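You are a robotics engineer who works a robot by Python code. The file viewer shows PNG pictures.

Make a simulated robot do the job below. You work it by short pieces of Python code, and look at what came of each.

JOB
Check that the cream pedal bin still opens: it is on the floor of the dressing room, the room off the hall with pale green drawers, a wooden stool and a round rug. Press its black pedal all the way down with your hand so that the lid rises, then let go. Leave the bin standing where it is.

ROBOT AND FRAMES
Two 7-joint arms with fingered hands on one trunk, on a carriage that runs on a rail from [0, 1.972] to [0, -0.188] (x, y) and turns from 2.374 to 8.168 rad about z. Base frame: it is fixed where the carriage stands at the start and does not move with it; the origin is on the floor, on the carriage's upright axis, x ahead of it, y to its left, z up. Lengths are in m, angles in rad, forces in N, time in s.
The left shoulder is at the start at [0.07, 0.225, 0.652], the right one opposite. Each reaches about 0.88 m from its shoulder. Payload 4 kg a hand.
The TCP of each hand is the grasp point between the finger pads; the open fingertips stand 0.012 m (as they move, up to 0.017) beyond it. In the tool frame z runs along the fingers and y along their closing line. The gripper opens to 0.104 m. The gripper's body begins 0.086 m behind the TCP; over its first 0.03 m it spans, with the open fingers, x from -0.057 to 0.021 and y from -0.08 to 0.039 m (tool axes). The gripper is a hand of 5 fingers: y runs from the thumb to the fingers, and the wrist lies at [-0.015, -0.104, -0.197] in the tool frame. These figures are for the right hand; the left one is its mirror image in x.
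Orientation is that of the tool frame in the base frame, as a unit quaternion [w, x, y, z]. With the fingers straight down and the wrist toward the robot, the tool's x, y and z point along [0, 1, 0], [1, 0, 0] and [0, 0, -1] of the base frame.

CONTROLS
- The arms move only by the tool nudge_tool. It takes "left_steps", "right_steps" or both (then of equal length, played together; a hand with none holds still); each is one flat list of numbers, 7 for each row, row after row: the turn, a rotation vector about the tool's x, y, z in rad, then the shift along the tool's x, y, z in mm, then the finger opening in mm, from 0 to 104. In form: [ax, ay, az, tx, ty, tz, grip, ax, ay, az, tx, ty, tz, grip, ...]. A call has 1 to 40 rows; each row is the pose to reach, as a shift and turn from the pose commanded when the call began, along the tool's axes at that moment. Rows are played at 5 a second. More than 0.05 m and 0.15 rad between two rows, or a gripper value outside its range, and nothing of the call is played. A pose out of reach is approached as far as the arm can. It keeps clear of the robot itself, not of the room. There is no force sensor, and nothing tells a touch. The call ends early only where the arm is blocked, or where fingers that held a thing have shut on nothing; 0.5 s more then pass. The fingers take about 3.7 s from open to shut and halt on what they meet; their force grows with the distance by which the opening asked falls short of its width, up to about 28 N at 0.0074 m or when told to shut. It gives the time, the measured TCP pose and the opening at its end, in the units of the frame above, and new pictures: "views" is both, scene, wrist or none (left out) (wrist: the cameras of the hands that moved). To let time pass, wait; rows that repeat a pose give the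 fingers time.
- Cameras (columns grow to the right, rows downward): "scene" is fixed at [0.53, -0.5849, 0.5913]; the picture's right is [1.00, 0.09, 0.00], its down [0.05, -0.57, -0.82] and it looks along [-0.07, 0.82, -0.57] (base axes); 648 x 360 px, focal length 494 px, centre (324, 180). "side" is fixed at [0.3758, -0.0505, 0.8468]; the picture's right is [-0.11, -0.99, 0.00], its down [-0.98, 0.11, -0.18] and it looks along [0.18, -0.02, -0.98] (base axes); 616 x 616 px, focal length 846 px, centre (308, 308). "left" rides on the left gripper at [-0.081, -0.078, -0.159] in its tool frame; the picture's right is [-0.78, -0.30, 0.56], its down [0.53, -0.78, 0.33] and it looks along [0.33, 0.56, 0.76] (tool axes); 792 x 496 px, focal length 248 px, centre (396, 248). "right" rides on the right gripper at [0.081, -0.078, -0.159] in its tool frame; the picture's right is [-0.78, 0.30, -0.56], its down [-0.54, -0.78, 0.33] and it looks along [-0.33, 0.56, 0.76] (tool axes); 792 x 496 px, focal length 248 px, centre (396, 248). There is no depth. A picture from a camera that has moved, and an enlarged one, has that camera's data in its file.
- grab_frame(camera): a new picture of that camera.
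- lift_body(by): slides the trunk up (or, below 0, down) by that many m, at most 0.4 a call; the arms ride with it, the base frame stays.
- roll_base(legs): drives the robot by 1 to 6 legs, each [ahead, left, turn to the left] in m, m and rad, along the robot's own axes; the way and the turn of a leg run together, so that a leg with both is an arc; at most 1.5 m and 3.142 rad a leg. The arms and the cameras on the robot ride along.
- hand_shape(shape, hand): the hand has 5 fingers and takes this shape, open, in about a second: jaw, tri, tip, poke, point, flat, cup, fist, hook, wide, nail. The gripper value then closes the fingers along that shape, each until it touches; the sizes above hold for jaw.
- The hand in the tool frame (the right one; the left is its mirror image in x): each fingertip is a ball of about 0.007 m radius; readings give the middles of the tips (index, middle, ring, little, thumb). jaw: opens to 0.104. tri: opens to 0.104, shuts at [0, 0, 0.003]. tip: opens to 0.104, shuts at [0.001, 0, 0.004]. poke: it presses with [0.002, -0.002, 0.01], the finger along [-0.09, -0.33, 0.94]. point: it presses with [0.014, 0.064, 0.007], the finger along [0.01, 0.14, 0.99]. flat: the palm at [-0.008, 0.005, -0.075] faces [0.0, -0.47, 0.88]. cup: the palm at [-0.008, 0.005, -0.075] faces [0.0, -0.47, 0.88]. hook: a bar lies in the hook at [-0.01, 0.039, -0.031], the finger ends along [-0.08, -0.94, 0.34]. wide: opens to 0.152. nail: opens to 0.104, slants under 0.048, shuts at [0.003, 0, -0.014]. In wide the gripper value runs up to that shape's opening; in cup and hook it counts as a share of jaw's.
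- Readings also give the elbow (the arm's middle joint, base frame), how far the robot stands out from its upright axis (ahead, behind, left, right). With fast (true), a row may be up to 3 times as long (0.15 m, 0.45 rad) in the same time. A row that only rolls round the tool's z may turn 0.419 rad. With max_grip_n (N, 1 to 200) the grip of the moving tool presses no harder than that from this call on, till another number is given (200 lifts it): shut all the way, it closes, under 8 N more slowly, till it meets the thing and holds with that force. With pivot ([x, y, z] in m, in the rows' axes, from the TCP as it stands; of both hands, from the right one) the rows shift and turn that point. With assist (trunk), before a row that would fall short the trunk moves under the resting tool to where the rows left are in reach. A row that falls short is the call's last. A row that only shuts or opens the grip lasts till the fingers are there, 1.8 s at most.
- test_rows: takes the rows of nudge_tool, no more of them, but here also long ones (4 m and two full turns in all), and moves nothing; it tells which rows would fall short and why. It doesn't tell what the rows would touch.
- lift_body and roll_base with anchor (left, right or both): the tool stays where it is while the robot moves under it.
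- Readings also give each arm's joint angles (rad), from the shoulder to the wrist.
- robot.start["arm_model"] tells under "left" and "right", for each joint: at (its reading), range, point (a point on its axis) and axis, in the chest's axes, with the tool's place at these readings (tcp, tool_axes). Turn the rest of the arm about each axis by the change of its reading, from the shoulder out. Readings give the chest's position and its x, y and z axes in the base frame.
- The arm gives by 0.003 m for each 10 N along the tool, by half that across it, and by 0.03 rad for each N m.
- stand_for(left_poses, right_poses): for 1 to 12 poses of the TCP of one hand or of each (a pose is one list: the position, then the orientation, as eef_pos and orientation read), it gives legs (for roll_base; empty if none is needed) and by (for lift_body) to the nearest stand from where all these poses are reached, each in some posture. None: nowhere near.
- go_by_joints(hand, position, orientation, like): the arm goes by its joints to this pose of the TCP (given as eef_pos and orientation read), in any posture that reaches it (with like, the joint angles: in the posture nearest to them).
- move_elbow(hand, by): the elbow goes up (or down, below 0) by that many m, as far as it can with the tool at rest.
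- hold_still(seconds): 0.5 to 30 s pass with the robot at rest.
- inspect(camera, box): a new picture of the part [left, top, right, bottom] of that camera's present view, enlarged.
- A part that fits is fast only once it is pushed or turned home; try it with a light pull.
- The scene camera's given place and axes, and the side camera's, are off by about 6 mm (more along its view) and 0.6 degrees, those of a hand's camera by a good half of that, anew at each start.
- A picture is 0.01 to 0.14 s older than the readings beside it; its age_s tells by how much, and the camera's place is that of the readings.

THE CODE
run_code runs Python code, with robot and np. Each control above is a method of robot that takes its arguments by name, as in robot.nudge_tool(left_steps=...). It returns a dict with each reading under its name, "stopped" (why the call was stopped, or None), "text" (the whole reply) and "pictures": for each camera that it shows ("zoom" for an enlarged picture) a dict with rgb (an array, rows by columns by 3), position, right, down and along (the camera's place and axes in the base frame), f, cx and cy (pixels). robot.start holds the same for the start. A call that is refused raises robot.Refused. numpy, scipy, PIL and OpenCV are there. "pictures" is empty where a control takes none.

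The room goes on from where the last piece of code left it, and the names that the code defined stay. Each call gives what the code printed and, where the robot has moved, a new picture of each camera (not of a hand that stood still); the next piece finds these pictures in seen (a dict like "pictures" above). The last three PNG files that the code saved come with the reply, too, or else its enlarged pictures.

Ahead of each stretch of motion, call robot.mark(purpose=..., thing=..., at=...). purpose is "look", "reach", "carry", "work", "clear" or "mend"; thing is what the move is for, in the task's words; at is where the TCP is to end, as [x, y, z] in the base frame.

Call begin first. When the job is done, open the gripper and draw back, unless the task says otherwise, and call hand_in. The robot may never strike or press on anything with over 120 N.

Request:
begin()

```text
The code runs in /workdir/runs/start0.
time: 0.0
left_eef_pos: [0.3672, 0.1042, 0.2726]
left_orientation: [0.0, 0.707, 0.707, 0.0]
left_finger_gap: 0.1035
left_shape: jaw
left_fingertips: [[-0.0061, 0.0577, 0.003], [0.0109, 0.0583, 0.0036], [0.028, 0.0604, -0.0004], [0.0435, 0.057, -0.0192], [-0.0008, -0.0584, 0.0027]]
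left_joint angles: [-0.232, 0.073, -0.468, 2.368, -0.311, -1.532, 0.375]
left_elbow: [0.0082, 0.2397, 0.3171]
right_eef_pos: [0.4318, -0.2212, 0.252]
right_orientation: [0.0, 0.707, 0.707, 0.0]
right_finger_gap: 0.1038
right_shape: jaw
right_fingertips: [[0.0058, 0.0582, 0.0039], [-0.0121, 0.0588, 0.0042], [-0.0278, 0.0587, 0.0001], [-0.0426, 0.0569, -0.0193], [0.0002, -0.0585, 0.0018]]
right_joint angles: [-0.141, 0.262, -0.11, 2.225, 0.105, -1.412, 0.246]
right_elbow: [0.0435, -0.3087, 0.3253]
trunk travel left (down, up): [-0.147, 0.793]
robot x, y, heading: [-0.0004, -0.0013, -0.0]
stands out: [0.509, 0.228, 2.192, 0.408]
chest position: [0.0002, -0.0, 0.6522]
chest axes: [[1.0, 0.0, 0.0], [0.0, 1.0, 0.0], [0.0, 0.0, 1.0]]
at 0 s; pictures: scene, right, left, side
```

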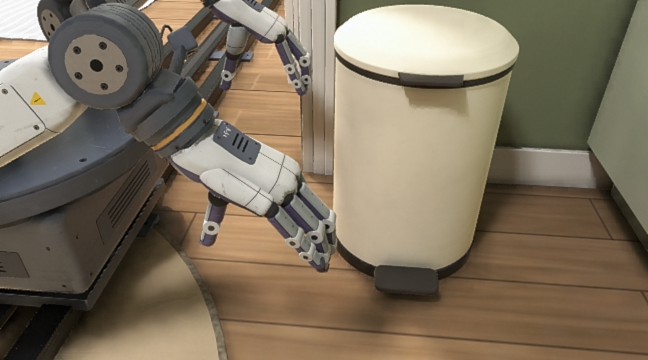

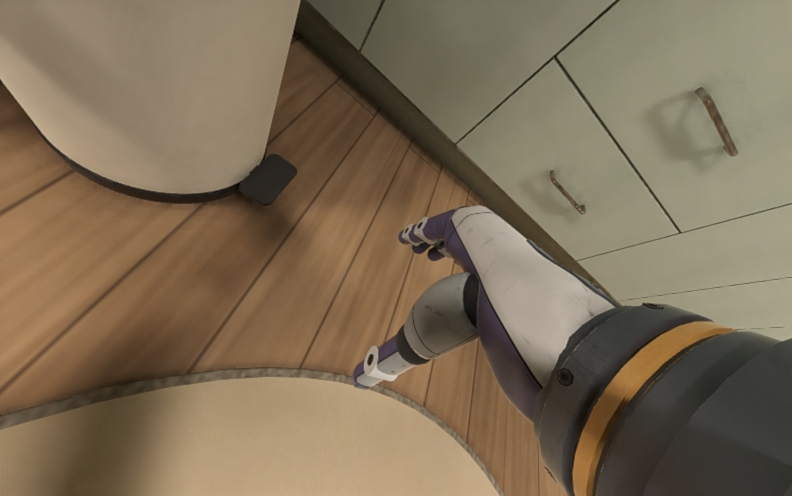

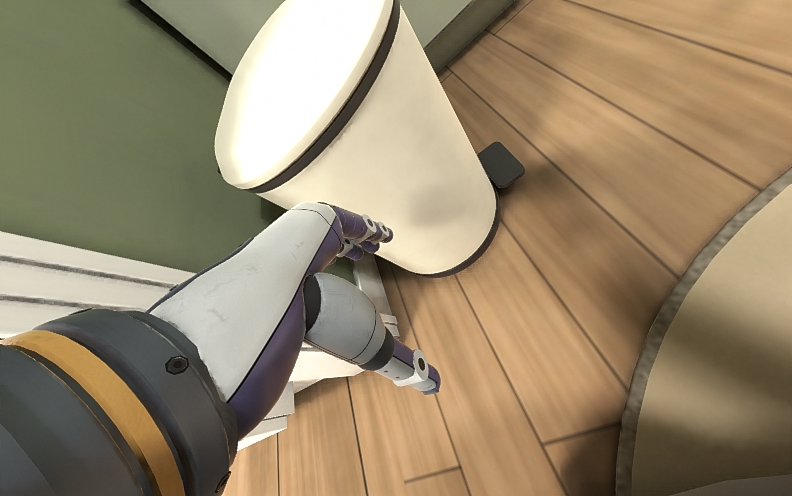

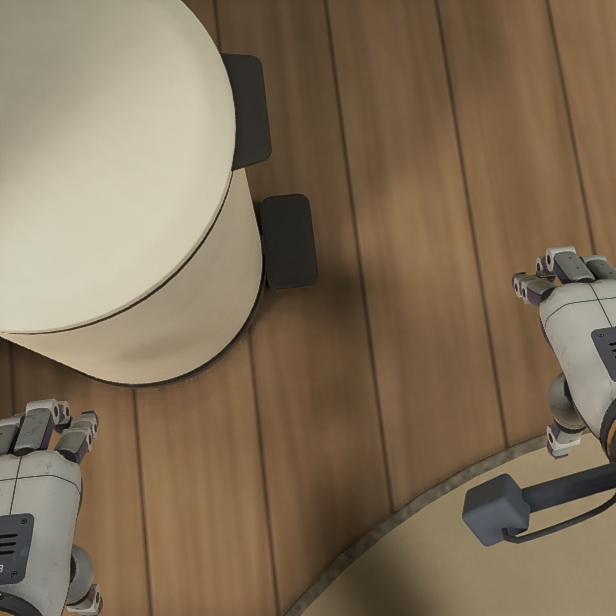

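```python
from PIL import Image
S=robot.start
print(S.keys())
for k,p in S['pictures'].items():
    print(k,{a:(np.round(b,4).tolist() if a!='rgb' else b.shape) for a,b in p.items()})
print(S['arm_model'])
z1=robot.inspect(camera='scene',box=[350,235,470,315])
z2=robot.inspect(camera='side',box=[230,180,350,300])
z3=robot.inspect(camera='right',box=[220,135,320,225])
for z in (z1,z2,z3):
    print({a:(np.round(b,4).tolist() if a!='rgb' else b.shape) for a,b in z['pictures']['zoom'].items()})
```

```text
dict_keys(['stopped', 'text', 'time', 'left_eef_pos', 'left_orientation', 'left_finger_gap', 'left_shape', 'left_fingertips', 'left_joint angles', 'left_elbow', 'right_eef_pos', 'right_orientation', 'right_finger_gap', 'right_shape', 'right_fingertips', 'right_joint angles', 'right_elbow', 'trunk travel left (down, up)', 'robot x, y, heading', 'stands out', 'chest position', 'chest axes', 'pictures', 'arm_model'])
scene {'position': [0.53, -0.5849, 0.5913], 'right': [0.9961, 0.0882, 0.0], 'down': [0.0504, -0.5694, -0.8205], 'along': [-0.0724, 0.8173, -0.5716], 'f': 494.5, 'cx': 324.0, 'cy': 180.0, 'age_s': 0.129, 'rgb': (360, 648, 3)}
right {'position': [0.3543, -0.1404, 0.4119], 'right': [0.2968, -0.7762, 0.5562], 'down': [-0.7758, -0.5356, -0.3334], 'along': [0.5568, -0.3325, -0.7612], 'f': 247.5, 'cx': 396.0, 'cy': 248.0, 'age_s': 0.126, 'rgb': (496, 792, 3)}
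left {'position': [0.2886, 0.0217, 0.4312], 'right': [-0.2942, -0.7763, -0.5576], 'down': [-0.7777, 0.5336, -0.3326], 'along': [0.5556, 0.3358, -0.7605], 'f': 247.5, 'cx': 396.0, 'cy': 248.0, 'age_s': 0.125, 'rgb': (496, 792, 3)}
side {'position': [0.3758, -0.0505, 0.8468], 'right': [-0.1132, -0.9936, 0.0], 'down': [-0.9766, 0.1113, -0.184], 'along': [0.1829, -0.0208, -0.9829], 'f': 846.2, 'cx': 308.0, 'cy': 308.0, 'age_s': 0.102, 'rgb': (616, 616, 3)}
{'left': {'at': [-0.23178, 0.07348, -0.46827, 2.36876, -0.31049, -1.53327, 0.37577], 'range': [[-1.15192, 2.96706], [-0.40143, 2.56563], [-2.56563, 2.56563], [0.03491, 2.51327], [-2.86234, 2.86234], [-2.00713, 2.00713], [-3.00197, 3.00197]], 'point': [[0.07, 0.155, 0.0], [0.07, 0.225, 0.0], [0.0466, 0.2325, -0.099], [0.0093, 0.241, -0.3348], [0.0968, 0.198, -0.2975], [0.2633, 0.1182, -0.1823], [0.2964, 0.1182, -0.2263]], 'axis': [[0.0, -1.0, 0.0], [0.9733, 0.0, -0.2297], [0.2291, -0.0734, 0.9706], [-0.4543, -0.89, 0.0399], [-0.765, 0.3668, -0.5293], [-0.2931, -0.9302, -0.2209], [-0.6018, -0.0001, 0.7987]], 'slides': [False, False, False, False, False, False, False], 'tcp': [0.3677, 0.1032, -0.3796], 'tool_axes': [[0.0, 1.0, 0.0001], [1.0, 0.0, -0.0001], [-0.0001, 0.0001, -1.0]]}, 'right': {'at': [-0.1412, 0.2611, -0.1103, 2.22547, 0.10507, -1.4111, 0.24696], 'range': [[-1.15192, 2.96706], [-0.40143, 2.56563], [-2.56563, 2.56563], [0.03491, 2.51327], [-2.86234, 2.86234], [-2.00713, 2.00713], [-3.00197, 3.00197]], 'point': [[0.07, -0.155, 0.0], [0.07, -0.225, 0.0], [0.0561, -0.2513, -0.0976], [0.0434, -0.3107, -0.3286], [0.1412, -0.2887, -0.2998], [0.3284, -0.2361, -0.2021], [0.3615, -0.2361, -0.246]], 'axis': [[0.0, -1.0, 0.0], [-0.9901, 0.0, 0.1407], [-0.1359, -0.2582, -0.9565], [0.1451, -0.9602, 0.2386], [0.8602, 0.2416,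 0.4491], [0.1956, -0.9696, 0.147], [0.6017, 0.0003, -0.7987]], 'slides': [False, False, False, False, False, False, False], 'tcp': [0.4328, -0.2211, -0.3993], 'tool_axes': [[-0.0004, 1.0, 0.0001], [1.0, 0.0004, -0.0001], [-0.0001, 0.0001, -1.0]]}}
{'position': [0.53, -0.5849, 0.5913], 'right': [0.9961, 0.0882, 0.0], 'down': [0.0504, -0.5694, -0.8205], 'along': [-0.0724, 0.8173, -0.5716], 'f': 2225.5, 'cx': -63.0, 'cy': -247.5, 'age_s': 0.129, 'rgb': (360, 648, 3)}
{'position': [0.3758, -0.0505, 0.8468], 'right': [-0.1132, -0.9936, 0.0], 'down': [-0.9766, 0.1113, -0.184], 'along': [0.1829, -0.0208, -0.9829], 'f': 4343.9, 'cx': 400.4, 'cy': 657.1, 'age_s': 0.102, 'rgb': (616, 616, 3)}
{'position': [0.3543, -0.1404, 0.4119], 'right': [0.2968, -0.7762, 0.5562], 'down': [-0.7758, -0.5356, -0.3334], 'along': [0.5568, -0.3325, -0.7612], 'f': 1364.2, 'cx': 1090.4, 'cy': 622.8, 'age_s': 0.126, 'rgb': (496, 792, 3)}
at 0 s; pictures: 002_zoom.png, 003_zoom.png, 004_zoom.png
```

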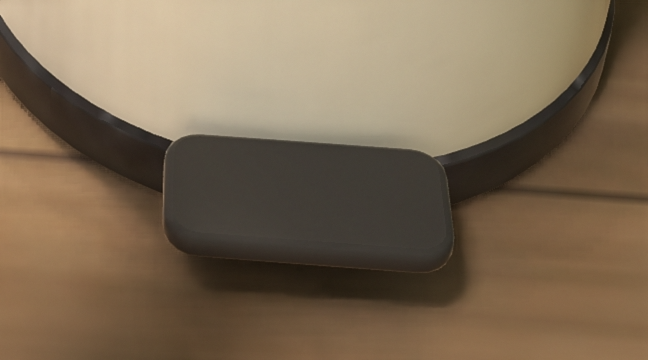

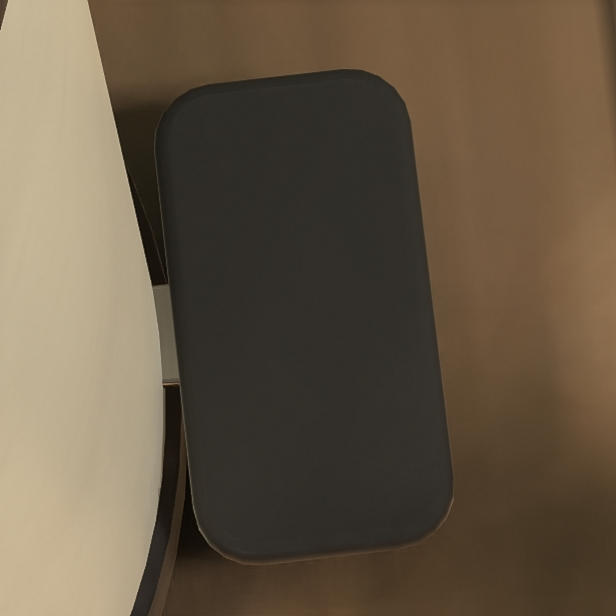

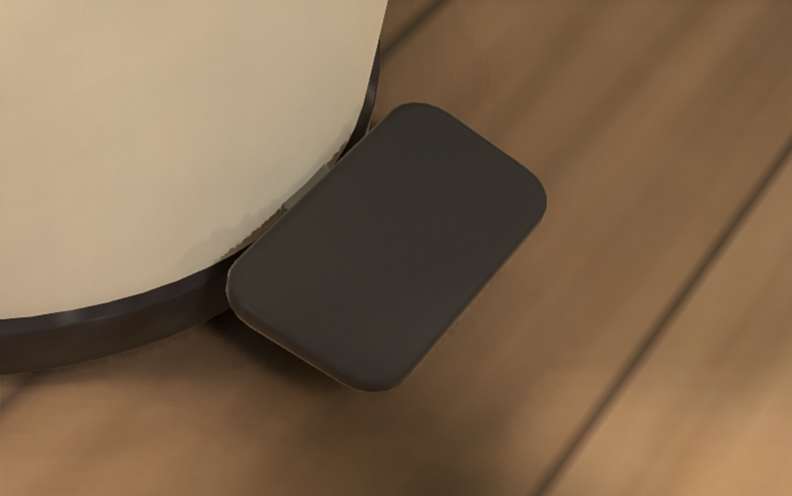

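```python
def ray(p,u,v):
    d=np.array(p['along'])+np.array(p['right'])*(u-p['cx'])/p['f']+np.array(p['down'])*(v-p['cy'])/p['f']
    return np.array(p['position']),d/np.linalg.norm(d)
def tri(rs):
    A=np.zeros((3,3));b=np.zeros(3)
    for o,d in rs:
        M=np.eye(3)-np.outer(d,d);A+=M;b+=M@o
    x=np.linalg.solve(A,b)
    return x,[round(float(np.linalg.norm(np.cross(x-o,d))),4) for o,d in rs]
def onz(p,u,v,z):
    o,d=ray(p,u,v);return o+d*(z-o[2])/d[2]
def proj(p,x):
    v=np.array(x)-np.array(p['position']);z=v@np.array(p['along'])
    return np.array([p['cx']+p['f']*(v@np.array(p['right']))/z,p['cy']+p['f']*(v@np.array(p['down']))/z])
Z1,Z2,Z3=[z['pictures']['zoom'] for z in (z1,z2,z3)]
P=S['pictures']
z4=robot.inspect(camera='left',box=[460,125,540,205]);Z4=z4['pictures']['zoom']
rs=[ray(Z1,307,194),ray(Z2,304,315),ray(Z3,388,240),ray(P['left'],501,164)]
print(tri(rs)); print(tri(rs[:2]),tri(rs[1:3]),tri(rs[2:]),tri([rs[0],rs[3]]))
for uv in [(150,90),(405,62),(460,540),(200,570)]:
    print(onz(Z2,*uv,0.04))
print('tab',tri([ray(P['scene'],431,78),ray(P['side'],251,110)]))
print('tab corners',tri([ray(P['scene'],400,80),ray(P['side'],270,159)]),tri([ray(P['scene'],464,83),ray(P['side'],261,56)]))
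```

```text
(array([ 0.59807376, -0.05492907,  0.04228615]), [0.0101, 0.0046, 0.0026, 0.0031])
(array([ 0.5993447, -0.0558233,  0.0481925]), [0.007, 0.007]) (array([ 0.59288697, -0.05682245,  0.04564666]), [0.0001, 0.0001]) (array([ 0.59665375, -0.05562585,  0.03953933]), [0.0003, 0.0003]) (array([ 0.60182363, -0.05312507,  0.04210548]), [0.0065, 0.0065])
[ 0.64245742 -0.03203564  0.04      ]
[ 0.64249264 -0.08175451  0.04      ]
[ 0.54713047 -0.08138215  0.04      ]
[ 0.54693355 -0.03170889  0.04      ]
tab (array([ 0.60023467, -0.03973391,  0.35867922]), [0.0062, 0.0062])
tab corners (array([ 0.5655743 , -0.04793312,  0.3591682 ]), [0.0048, 0.0048]) (array([ 0.63615769, -0.04976348,  0.35785638]), [0.0066, 0.0066])
at 0 s; pictures: 005_zoom.png
```

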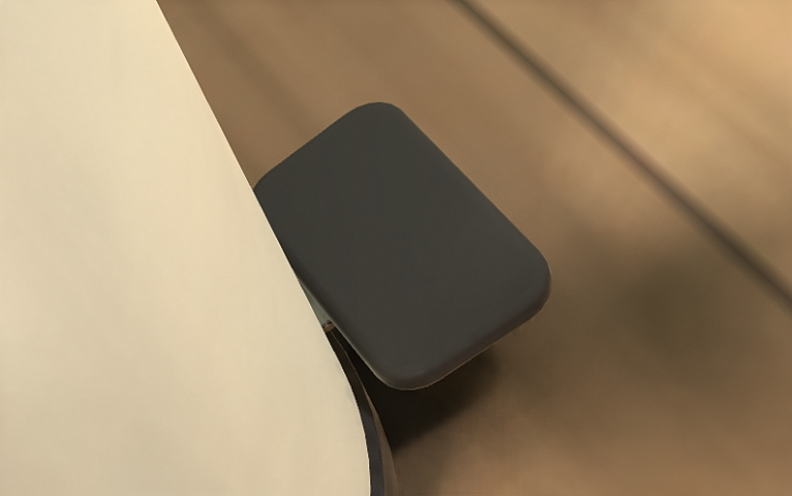

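```python
from scipy.spatial.transform import Rotation as Rot, Slerp
def circ(pts):
    pts=np.array(pts)[:,:2];A=np.c_[2*pts,np.ones(len(pts))];s=np.linalg.lstsq(A,(pts**2).sum(1),rcond=None)[0]
    return s[:2],np.sqrt(s[2]+s[:2]@s[:2])
print('lid',circ([onz(P['side'],u,v,0.355) for u,v in [(183,0),(220,53),(236,125),(230,175),(195,250),(130,308),(30,333)]]))
print('base',circ([onz(P['side'],u,v,0.01) for u,v in [(266,280),(250,325),(200,370),(140,387),(105,381)]]))
print('base r',circ([onz(P['right'],u,v,0.0) for u,v in [(70,168),(110,190),(150,201),(200,202),(236,194)]]))
def Rq(q): return Rot.from_quat([q[1],q[2],q[3],q[0]])
def qR(R): x,y,z,w=R.as_quat(); return [w,x,y,z]
R0=Rq(S['right_orientation']);p0=np.array(S['right_eef_pos'])
def ori(yaw,tilt,roll=0): return Rot.from_euler('z',yaw,degrees=True)*R0*Rot.from_euler('x',-tilt,degrees=True)*Rot.from_euler('y',roll,degrees=True)
def rows(p_s,R_s,poses,g):
    out=[]
    for p,R in poses:
        out+=list((R_s.inv()*R).as_rotvec())+list(R_s.inv().apply(np.array(p)-p_s)*1000)+[g]
    return [float(x) for x in out]
tip=np.array([0.002,-0.002,0.01]);fd=np.array([-0.09,-0.33,0.94])
C=np.array([0.597,0.095]);rad=0.125
box=np.array([[x,y,z] for x in np.linspace(-.058,.023,5) for y in (-.055,.041) for z in (-.129,-.08,-.035)])
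for yaw in (30,45,60,75):
  for tilt in (20,30):
    R=ori(yaw,tilt)
    pe=np.array([0.597,-0.061,0.008])-R.apply(tip)
    b=pe+R.apply(box);cam=pe+R.apply([0.081,-0.078,-0.159]);wr=pe+R.apply([-0.015,-0.104,-0.197])
    print(yaw,tilt,'finger',R.apply(fd).round(2),'clr',(np.linalg.norm(b[:,:2]-C,axis=1).min()-rad).round(3),'cam',cam.round(3),(np.linalg.norm(cam[:2]-C)-rad).round(3),'wr',wr.round(3))
    t=robot.test_rows(right_steps=rows(p0,R0,[(pe+[0,0,0.07],R),(pe,R)],104))
    print('   ',t['text'])
```

```text
lid (array([0.59591343, 0.09535983]), np.float64(0.126171840524235))
base (array([0.59722729, 0.09217164]), np.float64(0.1257746252801006))
base r (array([0.60545325, 0.09539709]), np.float64(0.1294305570421169))
30 20 finger [ 0.05 -0.07 -1.  ] clr 0.001 cam [ 0.446 -0.057  0.141] 0.09 wr [ 0.461 -0.159  0.168]
    every row is in reach
right fingertips at the last pose, as now bent (base frame): [[0.643, -0.03, 0.036], [0.652, -0.044, 0.035], [0.66, -0.06, 0.039], [0.66, -0.077, 0.056], [0.55, -0.091, -0.004]]
30 30 finger [ 0.2   0.01 -0.98] clr 0.005 cam [ 0.427 -0.068  0.116] 0.11 wr [ 0.439 -0.172  0.136]
    every row is in reach
right fingertips at the last pose, as now bent (base frame): [[0.638, -0.033, 0.045], [0.648, -0.047, 0.044], [0.654, -0.063, 0.048], [0.652, -0.081, 0.063], [0.553, -0.089, -0.013]]
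45 20 finger [ 0.07 -0.06 -1.  ] clr -0.002 cam [ 0.45  -0.097  0.141] 0.117 wr [ 0.491 -0.191  0.168]
    every row is in reach
right fingertips at the last pose, as now bent (base frame): [[0.633, -0.02, 0.036], [0.646, -0.031, 0.035], [0.657, -0.044, 0.039], [0.662, -0.06, 0.056], [0.56, -0.102, -0.004]]
45 30 finger [ 0.19  0.07 -0.98] clr 0.006 cam [ 0.435 -0.111  0.116] 0.138 wr [ 0.473 -0.209  0.136]
    every row is in reach
right fingertips at the last pose, as now bent (base frame): [[0.629, -0.024, 0.045], [0.642, -0.035, 0.044], [0.653, -0.048, 0.048], [0.656, -0.067, 0.063], [0.562, -0.1, -0.013]]
60 20 finger [ 0.08 -0.04 -1.  ] clr -0.001 cam [ 0.464 -0.133  0.141] 0.139 wr [ 0.528 -0.214  0.168]
    right hand would fall short: row 2 (row 2: the arm is stretched; short by 0.008 m and 0.0 rad; the last pose is in reach with the trunk moved by -0.1 m; with assist the robot looks for a place from which the rows are in reach)
right fingertips at the last pose, as now bent (base frame): [[0.622, -0.012, 0.036], [0.637, -0.019, 0.035], [0.651, -0.029, 0.039], [0.66, -0.044, 0.056], [0.572, -0.111, -0.004]]
60 30 finger [ 0.17  0.11 -0.98] clr 0.008 cam [ 0.453 -0.152  0.116] 0.16 wr [ 0.516 -0.236  0.136]
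    right hand would fall short: row 2 (row 2: the arm is stretched; short by 0.027 m and 0.0 rad; the last pose is in reach with the trunk moved by -0.1 m; with assist the robot looks for a place from which the rows are in reach)
right fingertips at the last pose, as now bent (base frame): [[0.619, -0.017, 0.045], [0.634, -0.024, 0.044], [0.648, -0.034, 0.048], [0.655, -0.052, 0.063], [0.573, -0.108, -0.013]]
75 20 finger [ 0.09 -0.01 -1.  ] clr 0.002 cam [ 0.487 -0.165  0.141] 0.158 wr [ 0.57  -0.226  0.168]
    right hand would fall short: row 2 (row 2: joint 4 at its end (1 is at the shoulder); short by 0.052 m and 0.0 rad; the last pose is in reach with the trunk moved by -0.1 m; with assist the robot looks for a place from which the rows are in reach)
right fingertips at the last pose, as now bent (base frame): [[0.608, -0.008, 0.036], [0.625, -0.011, 0.035], [0.641, -0.016, 0.039], [0.653, -0.028, 0.056], [0.585, -0.116, -0.004]]
75 30 finger [ 0.13  0.15 -0.98] clr 0.012 cam [ 0.482 -0.186  0.116] 0.178 wr [ 0.564 -0.251  0.136]
    right hand would fall short: row 1, 2 (row 1: the arm is stretched; short by 0.004 m and 0.017 rad; the last pose is in reach with the trunk moved by -0.1 m; with assist the robot looks for a place from which the rows are in reach)
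right fingertips at the last pose, as now bent (base frame): [[0.607, -0.013, 0.045], [0.623, -0.016, 0.044], [0.639, -0.022, 0.048], [0.651, -0.037, 0.063], [0.586, -0.113, -0.013]]
at 0 s; pictures: scene, side
```

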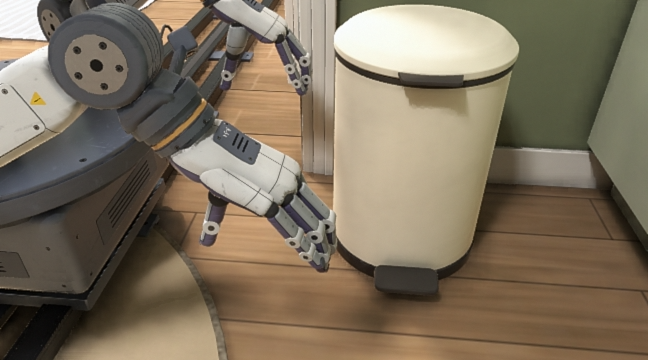

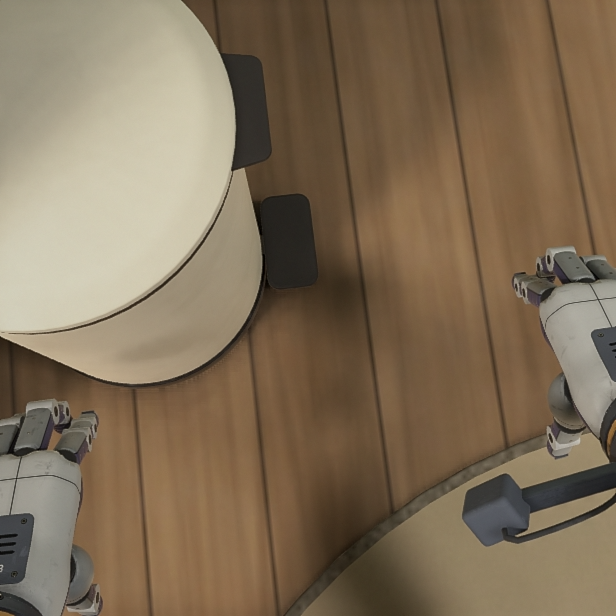

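```python
robot.mark(purpose="reach",thing="black pedal of the cream pedal bin",at=[0.596,-0.064,0.08])
r=robot.hand_shape(shape='poke',hand='right')
print(r['text'])
```

```text
time: 1.6
left_eef_pos: [0.3672, 0.1042, 0.2726]
left_orientation: [0.0, 0.707, 0.707, 0.0]
left_finger_gap: 0.1035
left_shape: jaw
left_fingertips: [[-0.0061, 0.0577, 0.003], [0.0109, 0.0583, 0.0036], [0.028, 0.0604, -0.0004], [0.0435, 0.057, -0.0192], [-0.0008, -0.0584, 0.0027]]
left_joint angles: [-0.232, 0.073, -0.468, 2.368, -0.311, -1.532, 0.375]
left_elbow: [0.0082, 0.2397, 0.3171]
right_eef_pos: [0.4318, -0.2211, 0.2521]
right_orientation: [0.0, 0.707, 0.707, 0.0]
right_finger_gap: 0.0
right_shape: poke
right_fingertips: [[0.0026, 0.007, 0.0044], [-0.0091, -0.004, -0.0446], [-0.0244, -0.0057, -0.0504], [-0.0378, -0.0097, -0.0572], [0.0101, 0.0004, -0.0377]]
right_joint angles: [-0.141, 0.262, -0.11, 2.225, 0.105, -1.41, 0.248]
right_elbow: [0.0435, -0.3087, 0.3253]
trunk travel left (down, up): [-0.147, 0.793]
robot x, y, heading: [-0.0004, -0.0013, -0.0]
stands out: [0.476, 0.228, 2.192, 0.408]
chest position: [0.0002, -0.0, 0.6522]
chest axes: [[1.0, 0.0, 0.0], [0.0, 1.0, 0.0], [0.0, 0.0, 1.0]]
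at 2 s; pictures: scene, right, side
```

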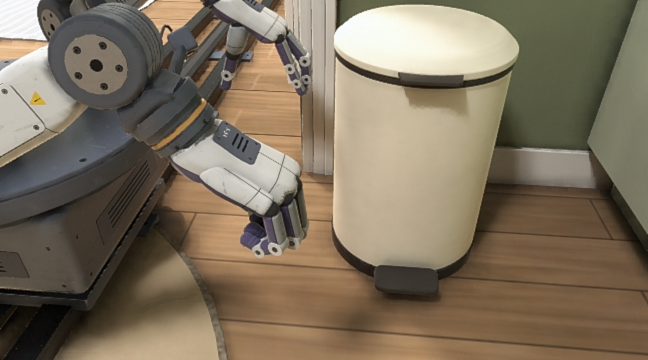

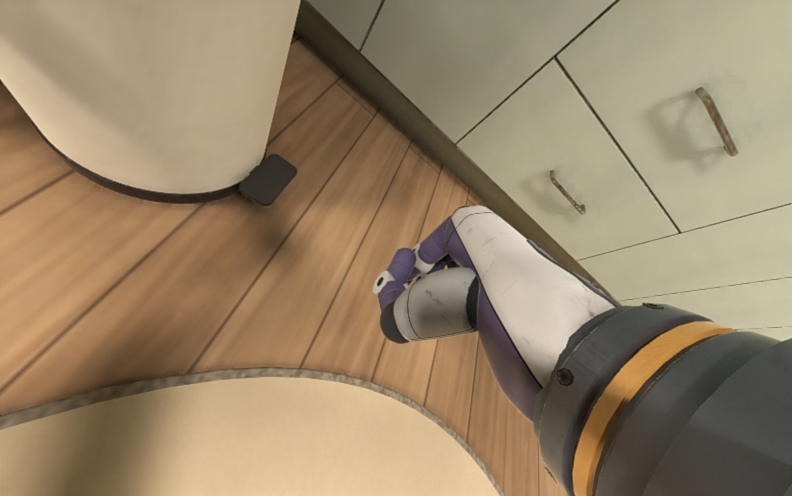

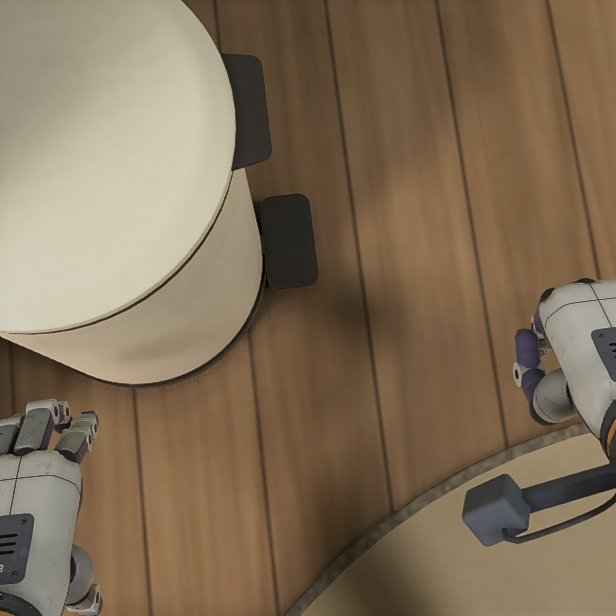

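```python
p0=np.array(r['right_eef_pos']);R0m=Rq(r['right_orientation'])
ball=np.array([0.0026,0.007,0.0044])
box=np.array([[x,y,z] for x in np.linspace(-.058,.023,5) for y in (-.055,.041) for z in (-.129,-.08,-.03)])
for yaw,tilt,lean in [(20,15,15),(30,15,15),(35,18,12),(40,18,12),(30,18,15),(30,15,20)]:
    R=Rot.from_euler('x',lean,degrees=True)*ori(yaw,tilt)
    pe=np.array([0.597,-0.062,0.012])-R.apply(ball)
    b=pe+R.apply(box);cam=pe+R.apply([0.081,-0.078,-0.159]);wr=pe+R.apply([-0.015,-0.104,-0.197])
    print(yaw,tilt,lean,'finger',R.apply(fd).round(2),'clr',(np.linalg.norm(b[:,:2]-C,axis=1).min()-rad).round(3),'cam',cam.round(3),'wr',wr.round(3),np.linalg.norm(wr-[0.07,-0.225,0.652]).round(3))
    t=robot.test_rows(right_steps=rows(p0,R0m,[(pe+[0,0,0.07],R),(pe,R),(pe-[0,0,0.012],R)],0))
    print('   ',t['text'])
```

```text
20 15 15 finger [-0.04  0.15 -0.99] clr 0.017 cam [ 0.453 -0.067  0.151] wr [ 0.453 -0.174  0.154] 0.631
    every row is in reach
right fingertips at the last pose, as now bent (base frame): [[0.598, -0.062, 0.0], [0.58, -0.092, 0.039], [0.581, -0.109, 0.039], [0.582, -0.123, 0.041], [0.579, -0.071, 0.038]]
30 15 15 finger [-0.02  0.15 -0.99] clr 0.015 cam [ 0.45  -0.092  0.145] wr [ 0.468 -0.197  0.148] 0.643
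    every row is in reach
right fingertips at the last pose, as now bent (base frame): [[0.598, -0.062, 0.0], [0.584, -0.095, 0.038], [0.588, -0.111, 0.039], [0.591, -0.125, 0.04], [0.579, -0.074, 0.038]]
35 18 12 finger [ 0.03  0.12 -0.99] clr 0.013 cam [ 0.444 -0.1    0.136] wr [ 0.47  -0.203  0.143] 0.648
    every row is in reach
right fingertips at the last pose, as now bent (base frame): [[0.598, -0.062, 0.0], [0.584, -0.095, 0.038], [0.589, -0.111, 0.039], [0.593, -0.125, 0.042], [0.578, -0.075, 0.037]]
40 18 12 finger [ 0.04  0.12 -0.99] clr 0.012 cam [ 0.446 -0.113  0.133] wr [ 0.48  -0.213  0.141] 0.655
    right hand would fall short: row 3 (row 3: the arm is stretched; short by 0.005 m and 0.0 rad; the last pose is in reach with the trunk moved by -0.1 m; with assist the robot looks for a place from which the rows are in reach)
right fingertips at the last pose, as now bent (base frame): [[0.598, -0.062, 0.0], [0.586, -0.096, 0.038], [0.592, -0.112, 0.039], [0.598, -0.125, 0.042], [0.578, -0.077, 0.036]]
30 18 15 finger [ 0.02  0.17 -0.99] clr 0.016 cam [ 0.444 -0.093  0.137] wr [ 0.46  -0.198  0.138] 0.646
    every row is in reach
right fingertips at the last pose, as now bent (base frame): [[0.598, -0.062, 0.0], [0.582, -0.095, 0.036], [0.585, -0.112, 0.037], [0.589, -0.126, 0.038], [0.577, -0.075, 0.036]]
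30 15 20 finger [-0.02  0.23 -0.97] clr 0.019 cam [ 0.45  -0.103  0.142] wr [ 0.468 -0.208  0.135] 0.652
    every row is in reach
right fingertips at the last pose, as now bent (base frame): [[0.598, -0.062, 0.0], [0.584, -0.098, 0.035], [0.588, -0.115, 0.034], [0.591, -0.129, 0.035], [0.579, -0.078, 0.036]]
at 2 s; pictures: scene, side
```

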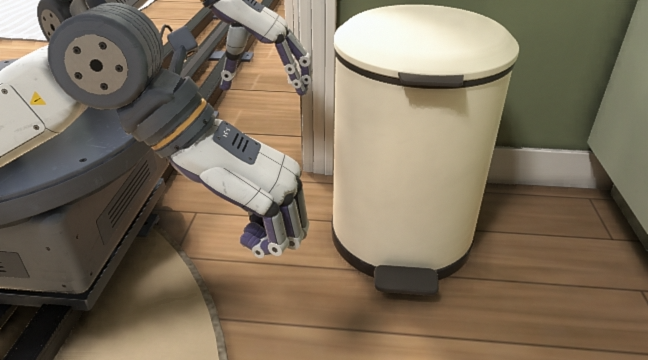

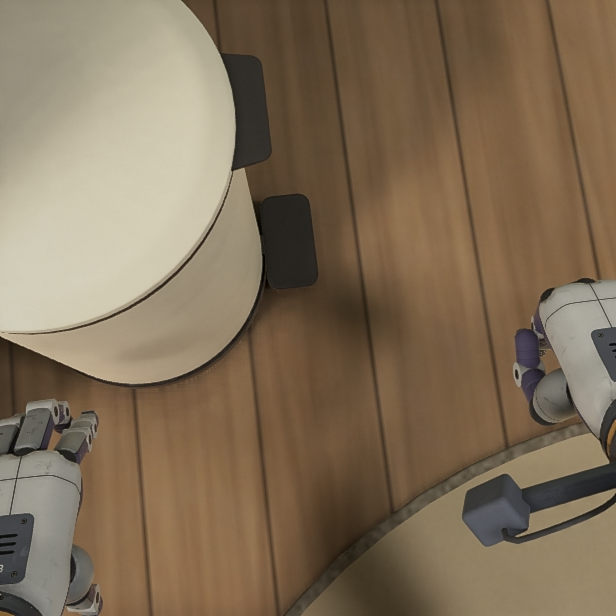

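```python
Rp=Rot.from_euler('x',15,degrees=True)*ori(22,15)
ph=np.array([0.597,-0.061,0.069])-Rp.apply(ball)
sl=Slerp([0,1],Rot.concatenate([R0m,Rp]))
N=13;poses=[]
ctrl=ph+np.array([-0.03,-0.04,0.07])
for i in range(1,N+1):
    s=0.5-0.5*np.cos(np.pi*i/N)
    p=(1-s)**2*p0+2*s*(1-s)*ctrl+s*s*ph
    R=sl(min(1,s*1.1));poses.append((p,R))
    b=p+R.apply(box);cam=p+R.apply([0.081,-0.078,-0.159])
    print(p.round(3),(np.linalg.norm(b[:,:2]-C,axis=1).min()-rad).round(3),(np.linalg.norm(cam[:2]-C)-rad).round(3))
st=rows(p0,R0m,poses,0)
robot.mark(purpose="reach",thing="black pedal of the cream pedal bin",at=ph.tolist())
r=robot.nudge_tool(right_steps=st)
print(r['text'],ph,qR(Rp))
za=robot.inspect(camera='scene',box=[320,190,500,320])
zb=robot.inspect(camera='side',box=[210,160,390,340])
zc=robot.inspect(camera='left',box=[440,90,580,220])
```

```text
[ 0.436 -0.218  0.249] 0.189 0.21
[ 0.446 -0.208  0.239] 0.176 0.201
[ 0.463 -0.194  0.225] 0.157 0.187
[ 0.483 -0.175  0.206] 0.133 0.17
[ 0.505 -0.155  0.184] 0.108 0.153
[ 0.526 -0.135  0.162] 0.085 0.137
[ 0.545 -0.116  0.14 ] 0.064 0.125
[ 0.561 -0.1    0.12 ] 0.047 0.115
[ 0.573 -0.088  0.102] 0.035 0.109
[ 0.582 -0.078  0.088] 0.026 0.106
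[ 0.587 -0.072  0.078] 0.02 0.101
[ 0.59  -0.068  0.072] 0.017 0.097
[ 0.591 -0.067  0.07 ] 0.016 0.095
time: 4.8
left_eef_pos: [0.3672, 0.1042, 0.2726]
left_orientation: [0.0, 0.707, 0.707, 0.0]
left_finger_gap: 0.1035
left_shape: jaw
left_fingertips: [[-0.0061, 0.0577, 0.003], [0.0109, 0.0583, 0.0036], [0.028, 0.0604, -0.0004], [0.0435, 0.057, -0.0192], [-0.0008, -0.0584, 0.0027]]
left_joint angles: [-0.232, 0.073, -0.468, 2.368, -0.311, -1.532, 0.375]
left_elbow: [0.0082, 0.2397, 0.3171]
right_eef_pos: [0.592, -0.0676, 0.0706]
right_orientation: [0.001, 0.56, 0.801, 0.213]
right_finger_gap: 0.0
right_shape: poke
right_fingertips: [[0.0026, 0.001, 0.0022], [-0.0091, -0.0041, -0.0476], [-0.0255, -0.0072, -0.0543], [-0.0372, -0.0094, -0.0618], [0.0059, -0.004, -0.0413]]
right_joint angles: [0.326, 0.258, -0.686, 1.068, 0.826, -0.195, -0.15]
right_elbow: [0.192, -0.3026, 0.3408]
right joints allow a turn about the tool's z of: [0.349, 0.0]
trunk travel left (down, up): [-0.147, 0.793]
robot x, y, heading: [-0.0004, -0.0013, -0.0]
stands out: [0.631, 0.228, 2.192, 0.408]
chest position: [0.0002, -0.0, 0.6523]
chest axes: [[1.0, 0.0, 0.0], [0.0, 1.0, 0.0], [0.0, 0.0, 1.0]] [ 0.59064896 -0.06681828  0.06996535] [np.float64(0.0), np.float64(0.5591929034707469), np.float64(0.800788802294912), np.float64(0.21457071288280766)]
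at 5 s; pictures: scene, right, side, 025_zoom.png, 026_zoom.png, 027_zoom.png
```

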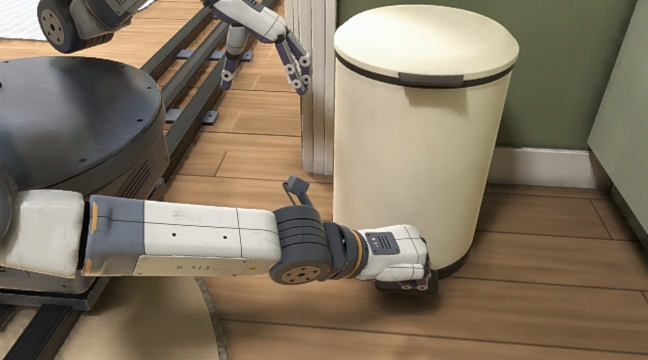

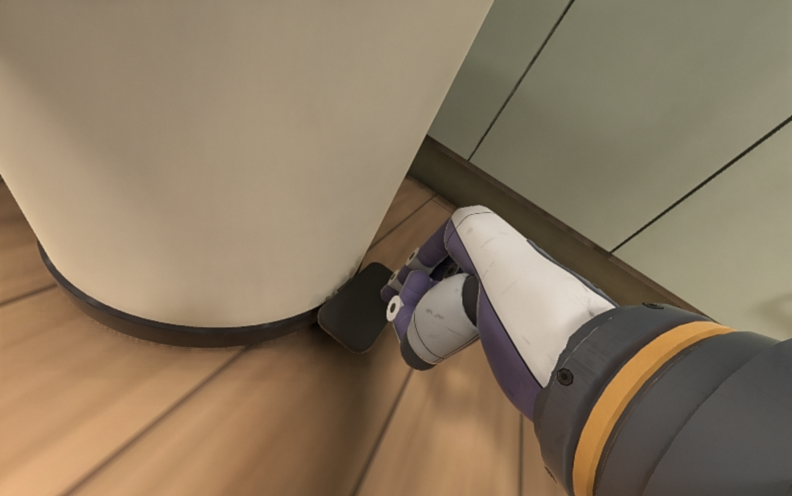

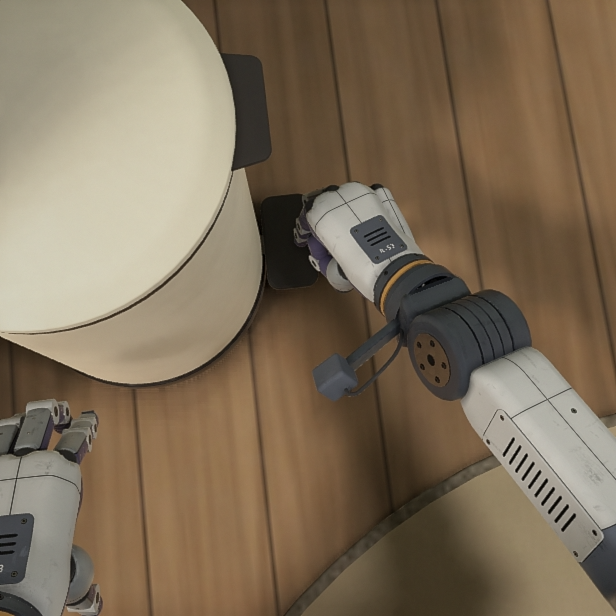

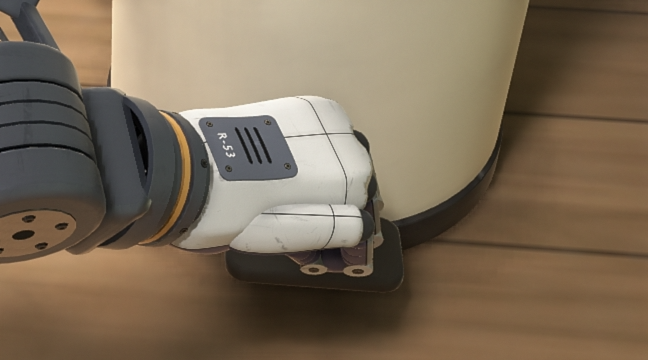

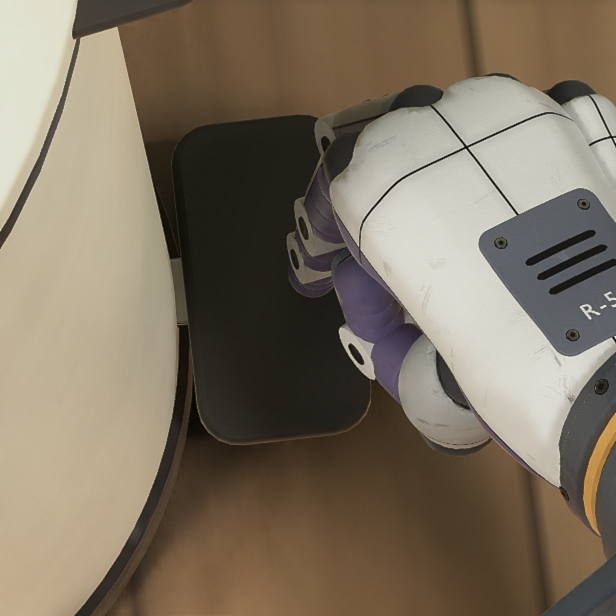

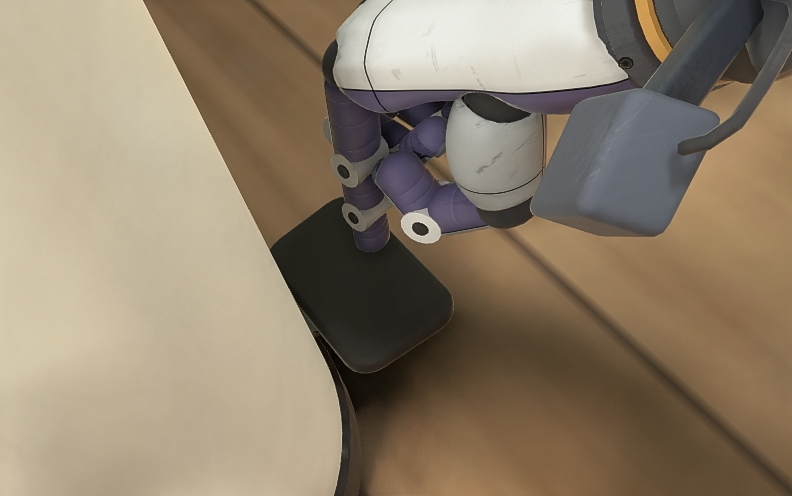

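```python
zd=robot.inspect(camera='right',box=[295,245,425,365]);ZD=zd['pictures']['zoom']
def tipw(r): return np.array(r['right_eef_pos'])+Rq(r['right_orientation']).apply(r['right_fingertips'][0])
t=tipw(r);print(t)
print(proj(zb['pictures']['zoom'],t),proj(zc['pictures']['zoom'],t),proj(ZD,t))
print(tri([ray(zb['pictures']['zoom'],311,275),ray(zc['pictures']['zoom'],372,234)]))
import cv2
im=ZD['rgb'].copy()
for z,c in ((0.042,(255,0,0)),(0.032,(0,255,0))):
    pts=np.array([proj(ZD,[x,y,z]) for x,y in [(0.552,-0.031),(0.642,-0.031),(0.642,-0.081),(0.552,-0.081)]]).round().astype(np.int32)
    cv2.polylines(im,[pts],True,c,1)
Image.fromarray(im).save('ov.png')
```

```text
[ 0.59245403 -0.06423743  0.0695574 ]
[296.21910693 253.95522469] [368.36147931 234.4441547 ] [519.25405375 187.88415714]
(array([ 0.58502029, -0.06562327,  0.07621438]), [0.002, 0.002])
at 5 s; pictures: ov.png
```

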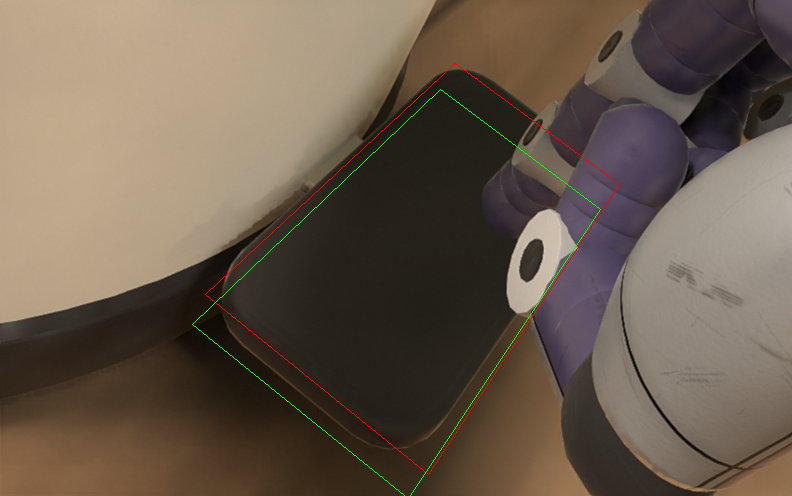

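```python
pc=ph.copy()
ds=[(0.003,0.003,-0.007),(0.005,0.005,-0.014),(0.005,0.005,-0.019),(0.005,0.005,-0.023),(0.005,0.005,-0.027),(0.005,0.005,-0.031),(0.005,0.005,-0.035),(0.005,0.005,-0.039),(0.005,0.005,-0.042)]
poses=[(pc+np.array(d),Rp) for d in ds]
robot.mark(purpose="work",thing="black pedal of the cream pedal bin",at=poses[-1][0].tolist())
r=robot.nudge_tool(right_steps=rows(pc,Rp,poses,0))
pc=poses[-1][0]
print(r['stopped'],pc,r['right_eef_pos'],r['right_orientation'],r['right_fingertips'],tipw(r))
zc=robot.inspect(camera='left',box=[440,90,580,220])
zd=robot.inspect(camera='right',box=[290,200,450,360])
```

```text
None [ 0.59564896 -0.06181828  0.02796535] [0.5985, -0.0603, 0.0344] [0.002, 0.56, 0.8, 0.217] [[0.0024, -0.0018, 0.0026], [-0.0091, -0.0041, -0.0476], [-0.0255, -0.0072, -0.0543], [-0.0372, -0.0094, -0.0618], [0.0059, -0.004, -0.0413]] [ 0.59663392 -0.05775515  0.03199137]
at 7 s; pictures: scene, right, side, 031_zoom.png, 032_zoom.png
```

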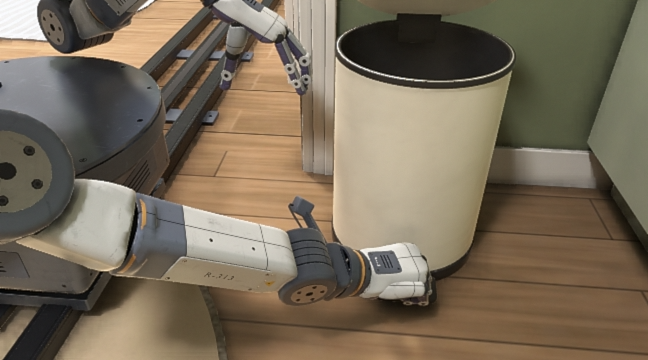

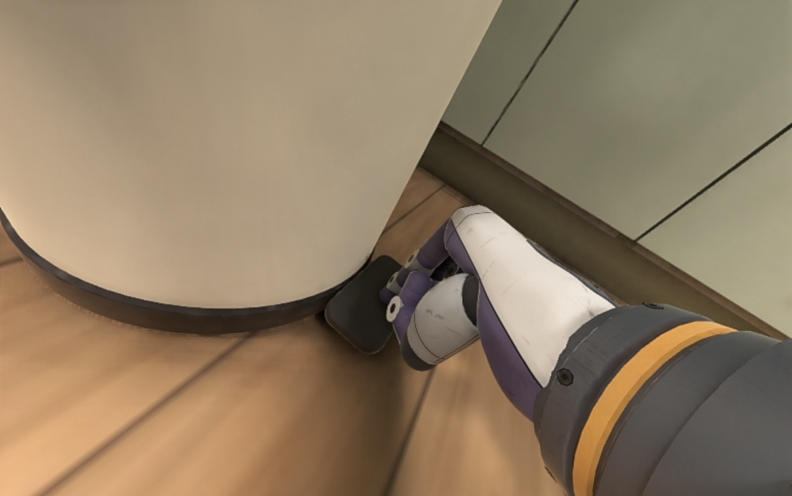

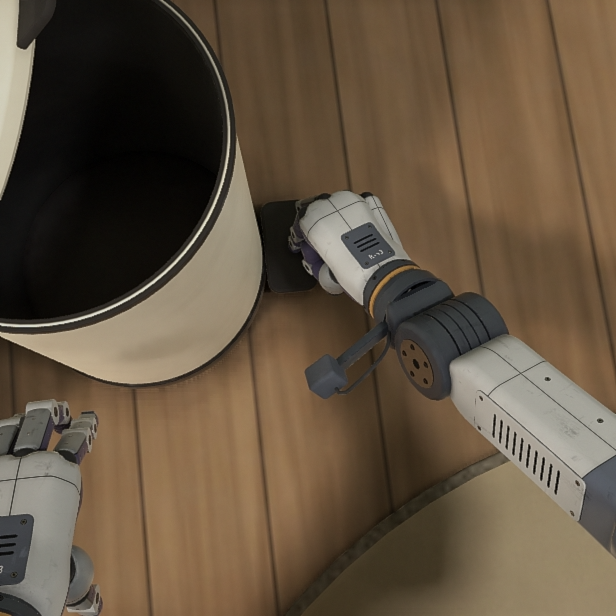

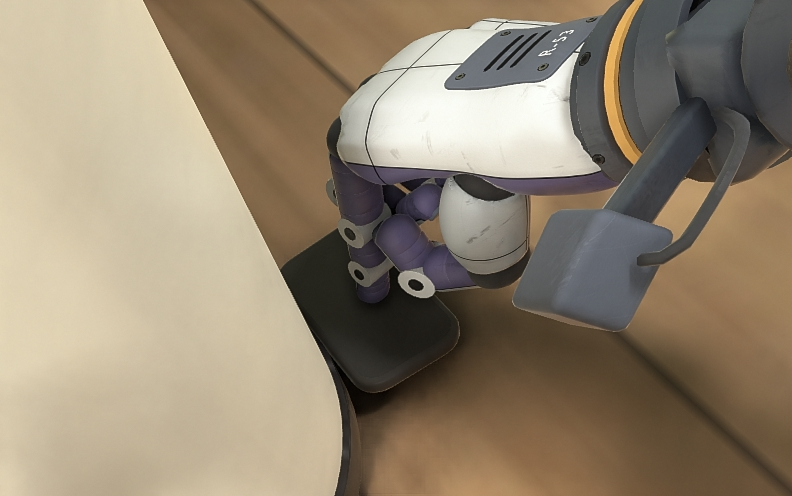

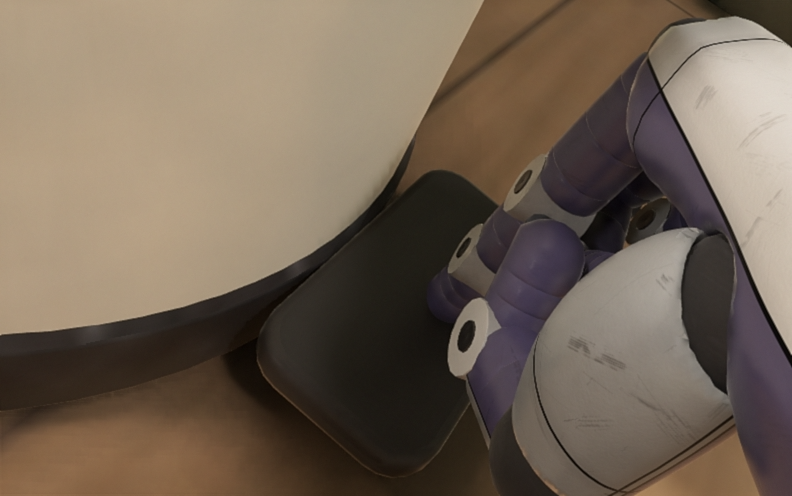

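```python
prev=dict(seen)
poses=[(pc+np.array([0,0,-d]),Rp) for d in (0.003,0.006,0.009,0.012)]
robot.mark(purpose="work",thing="black pedal of the cream pedal bin",at=poses[-1][0].tolist())
r=robot.nudge_tool(right_steps=rows(pc,Rp,poses,0))
pc=poses[-1][0]
print(r['stopped'],pc,r['right_eef_pos'],r['right_orientation'],r['right_fingertips'],tipw(r),r['chest position'],r['right_joint angles'])
L=robot.grab_frame(camera='left')['pictures']['left']
zc=robot.inspect(camera='left',box=[440,90,580,220])
zd=robot.inspect(camera='right',box=[290,200,450,360])
Image.fromarray(L['rgb']).save('l.png');Image.fromarray(zc['pictures']['zoom']['rgb']).save('lz.png');Image.fromarray(zd['pictures']['zoom']['rgb']).save('rz.png')
```

```text
None [ 0.59564896 -0.06181828  0.01596535] [0.6004, -0.0617, 0.0232] [0.003, 0.559, 0.8, 0.22] [[0.0025, 0.0004, 0.003], [-0.0091, -0.0041, -0.0476], [-0.0255, -0.0072, -0.0543], [-0.0372, -0.0094, -0.0618], [0.0059, -0.004, -0.0413]] [ 0.60056959 -0.05830613  0.02123457] [0.0002, -0.0002, 0.6507] [0.579, 0.253, -1.292, 0.719, 1.087, 0.166, 0.089]
at 8 s; pictures: scene, right, side, l.png, lz.png, rz.png
```

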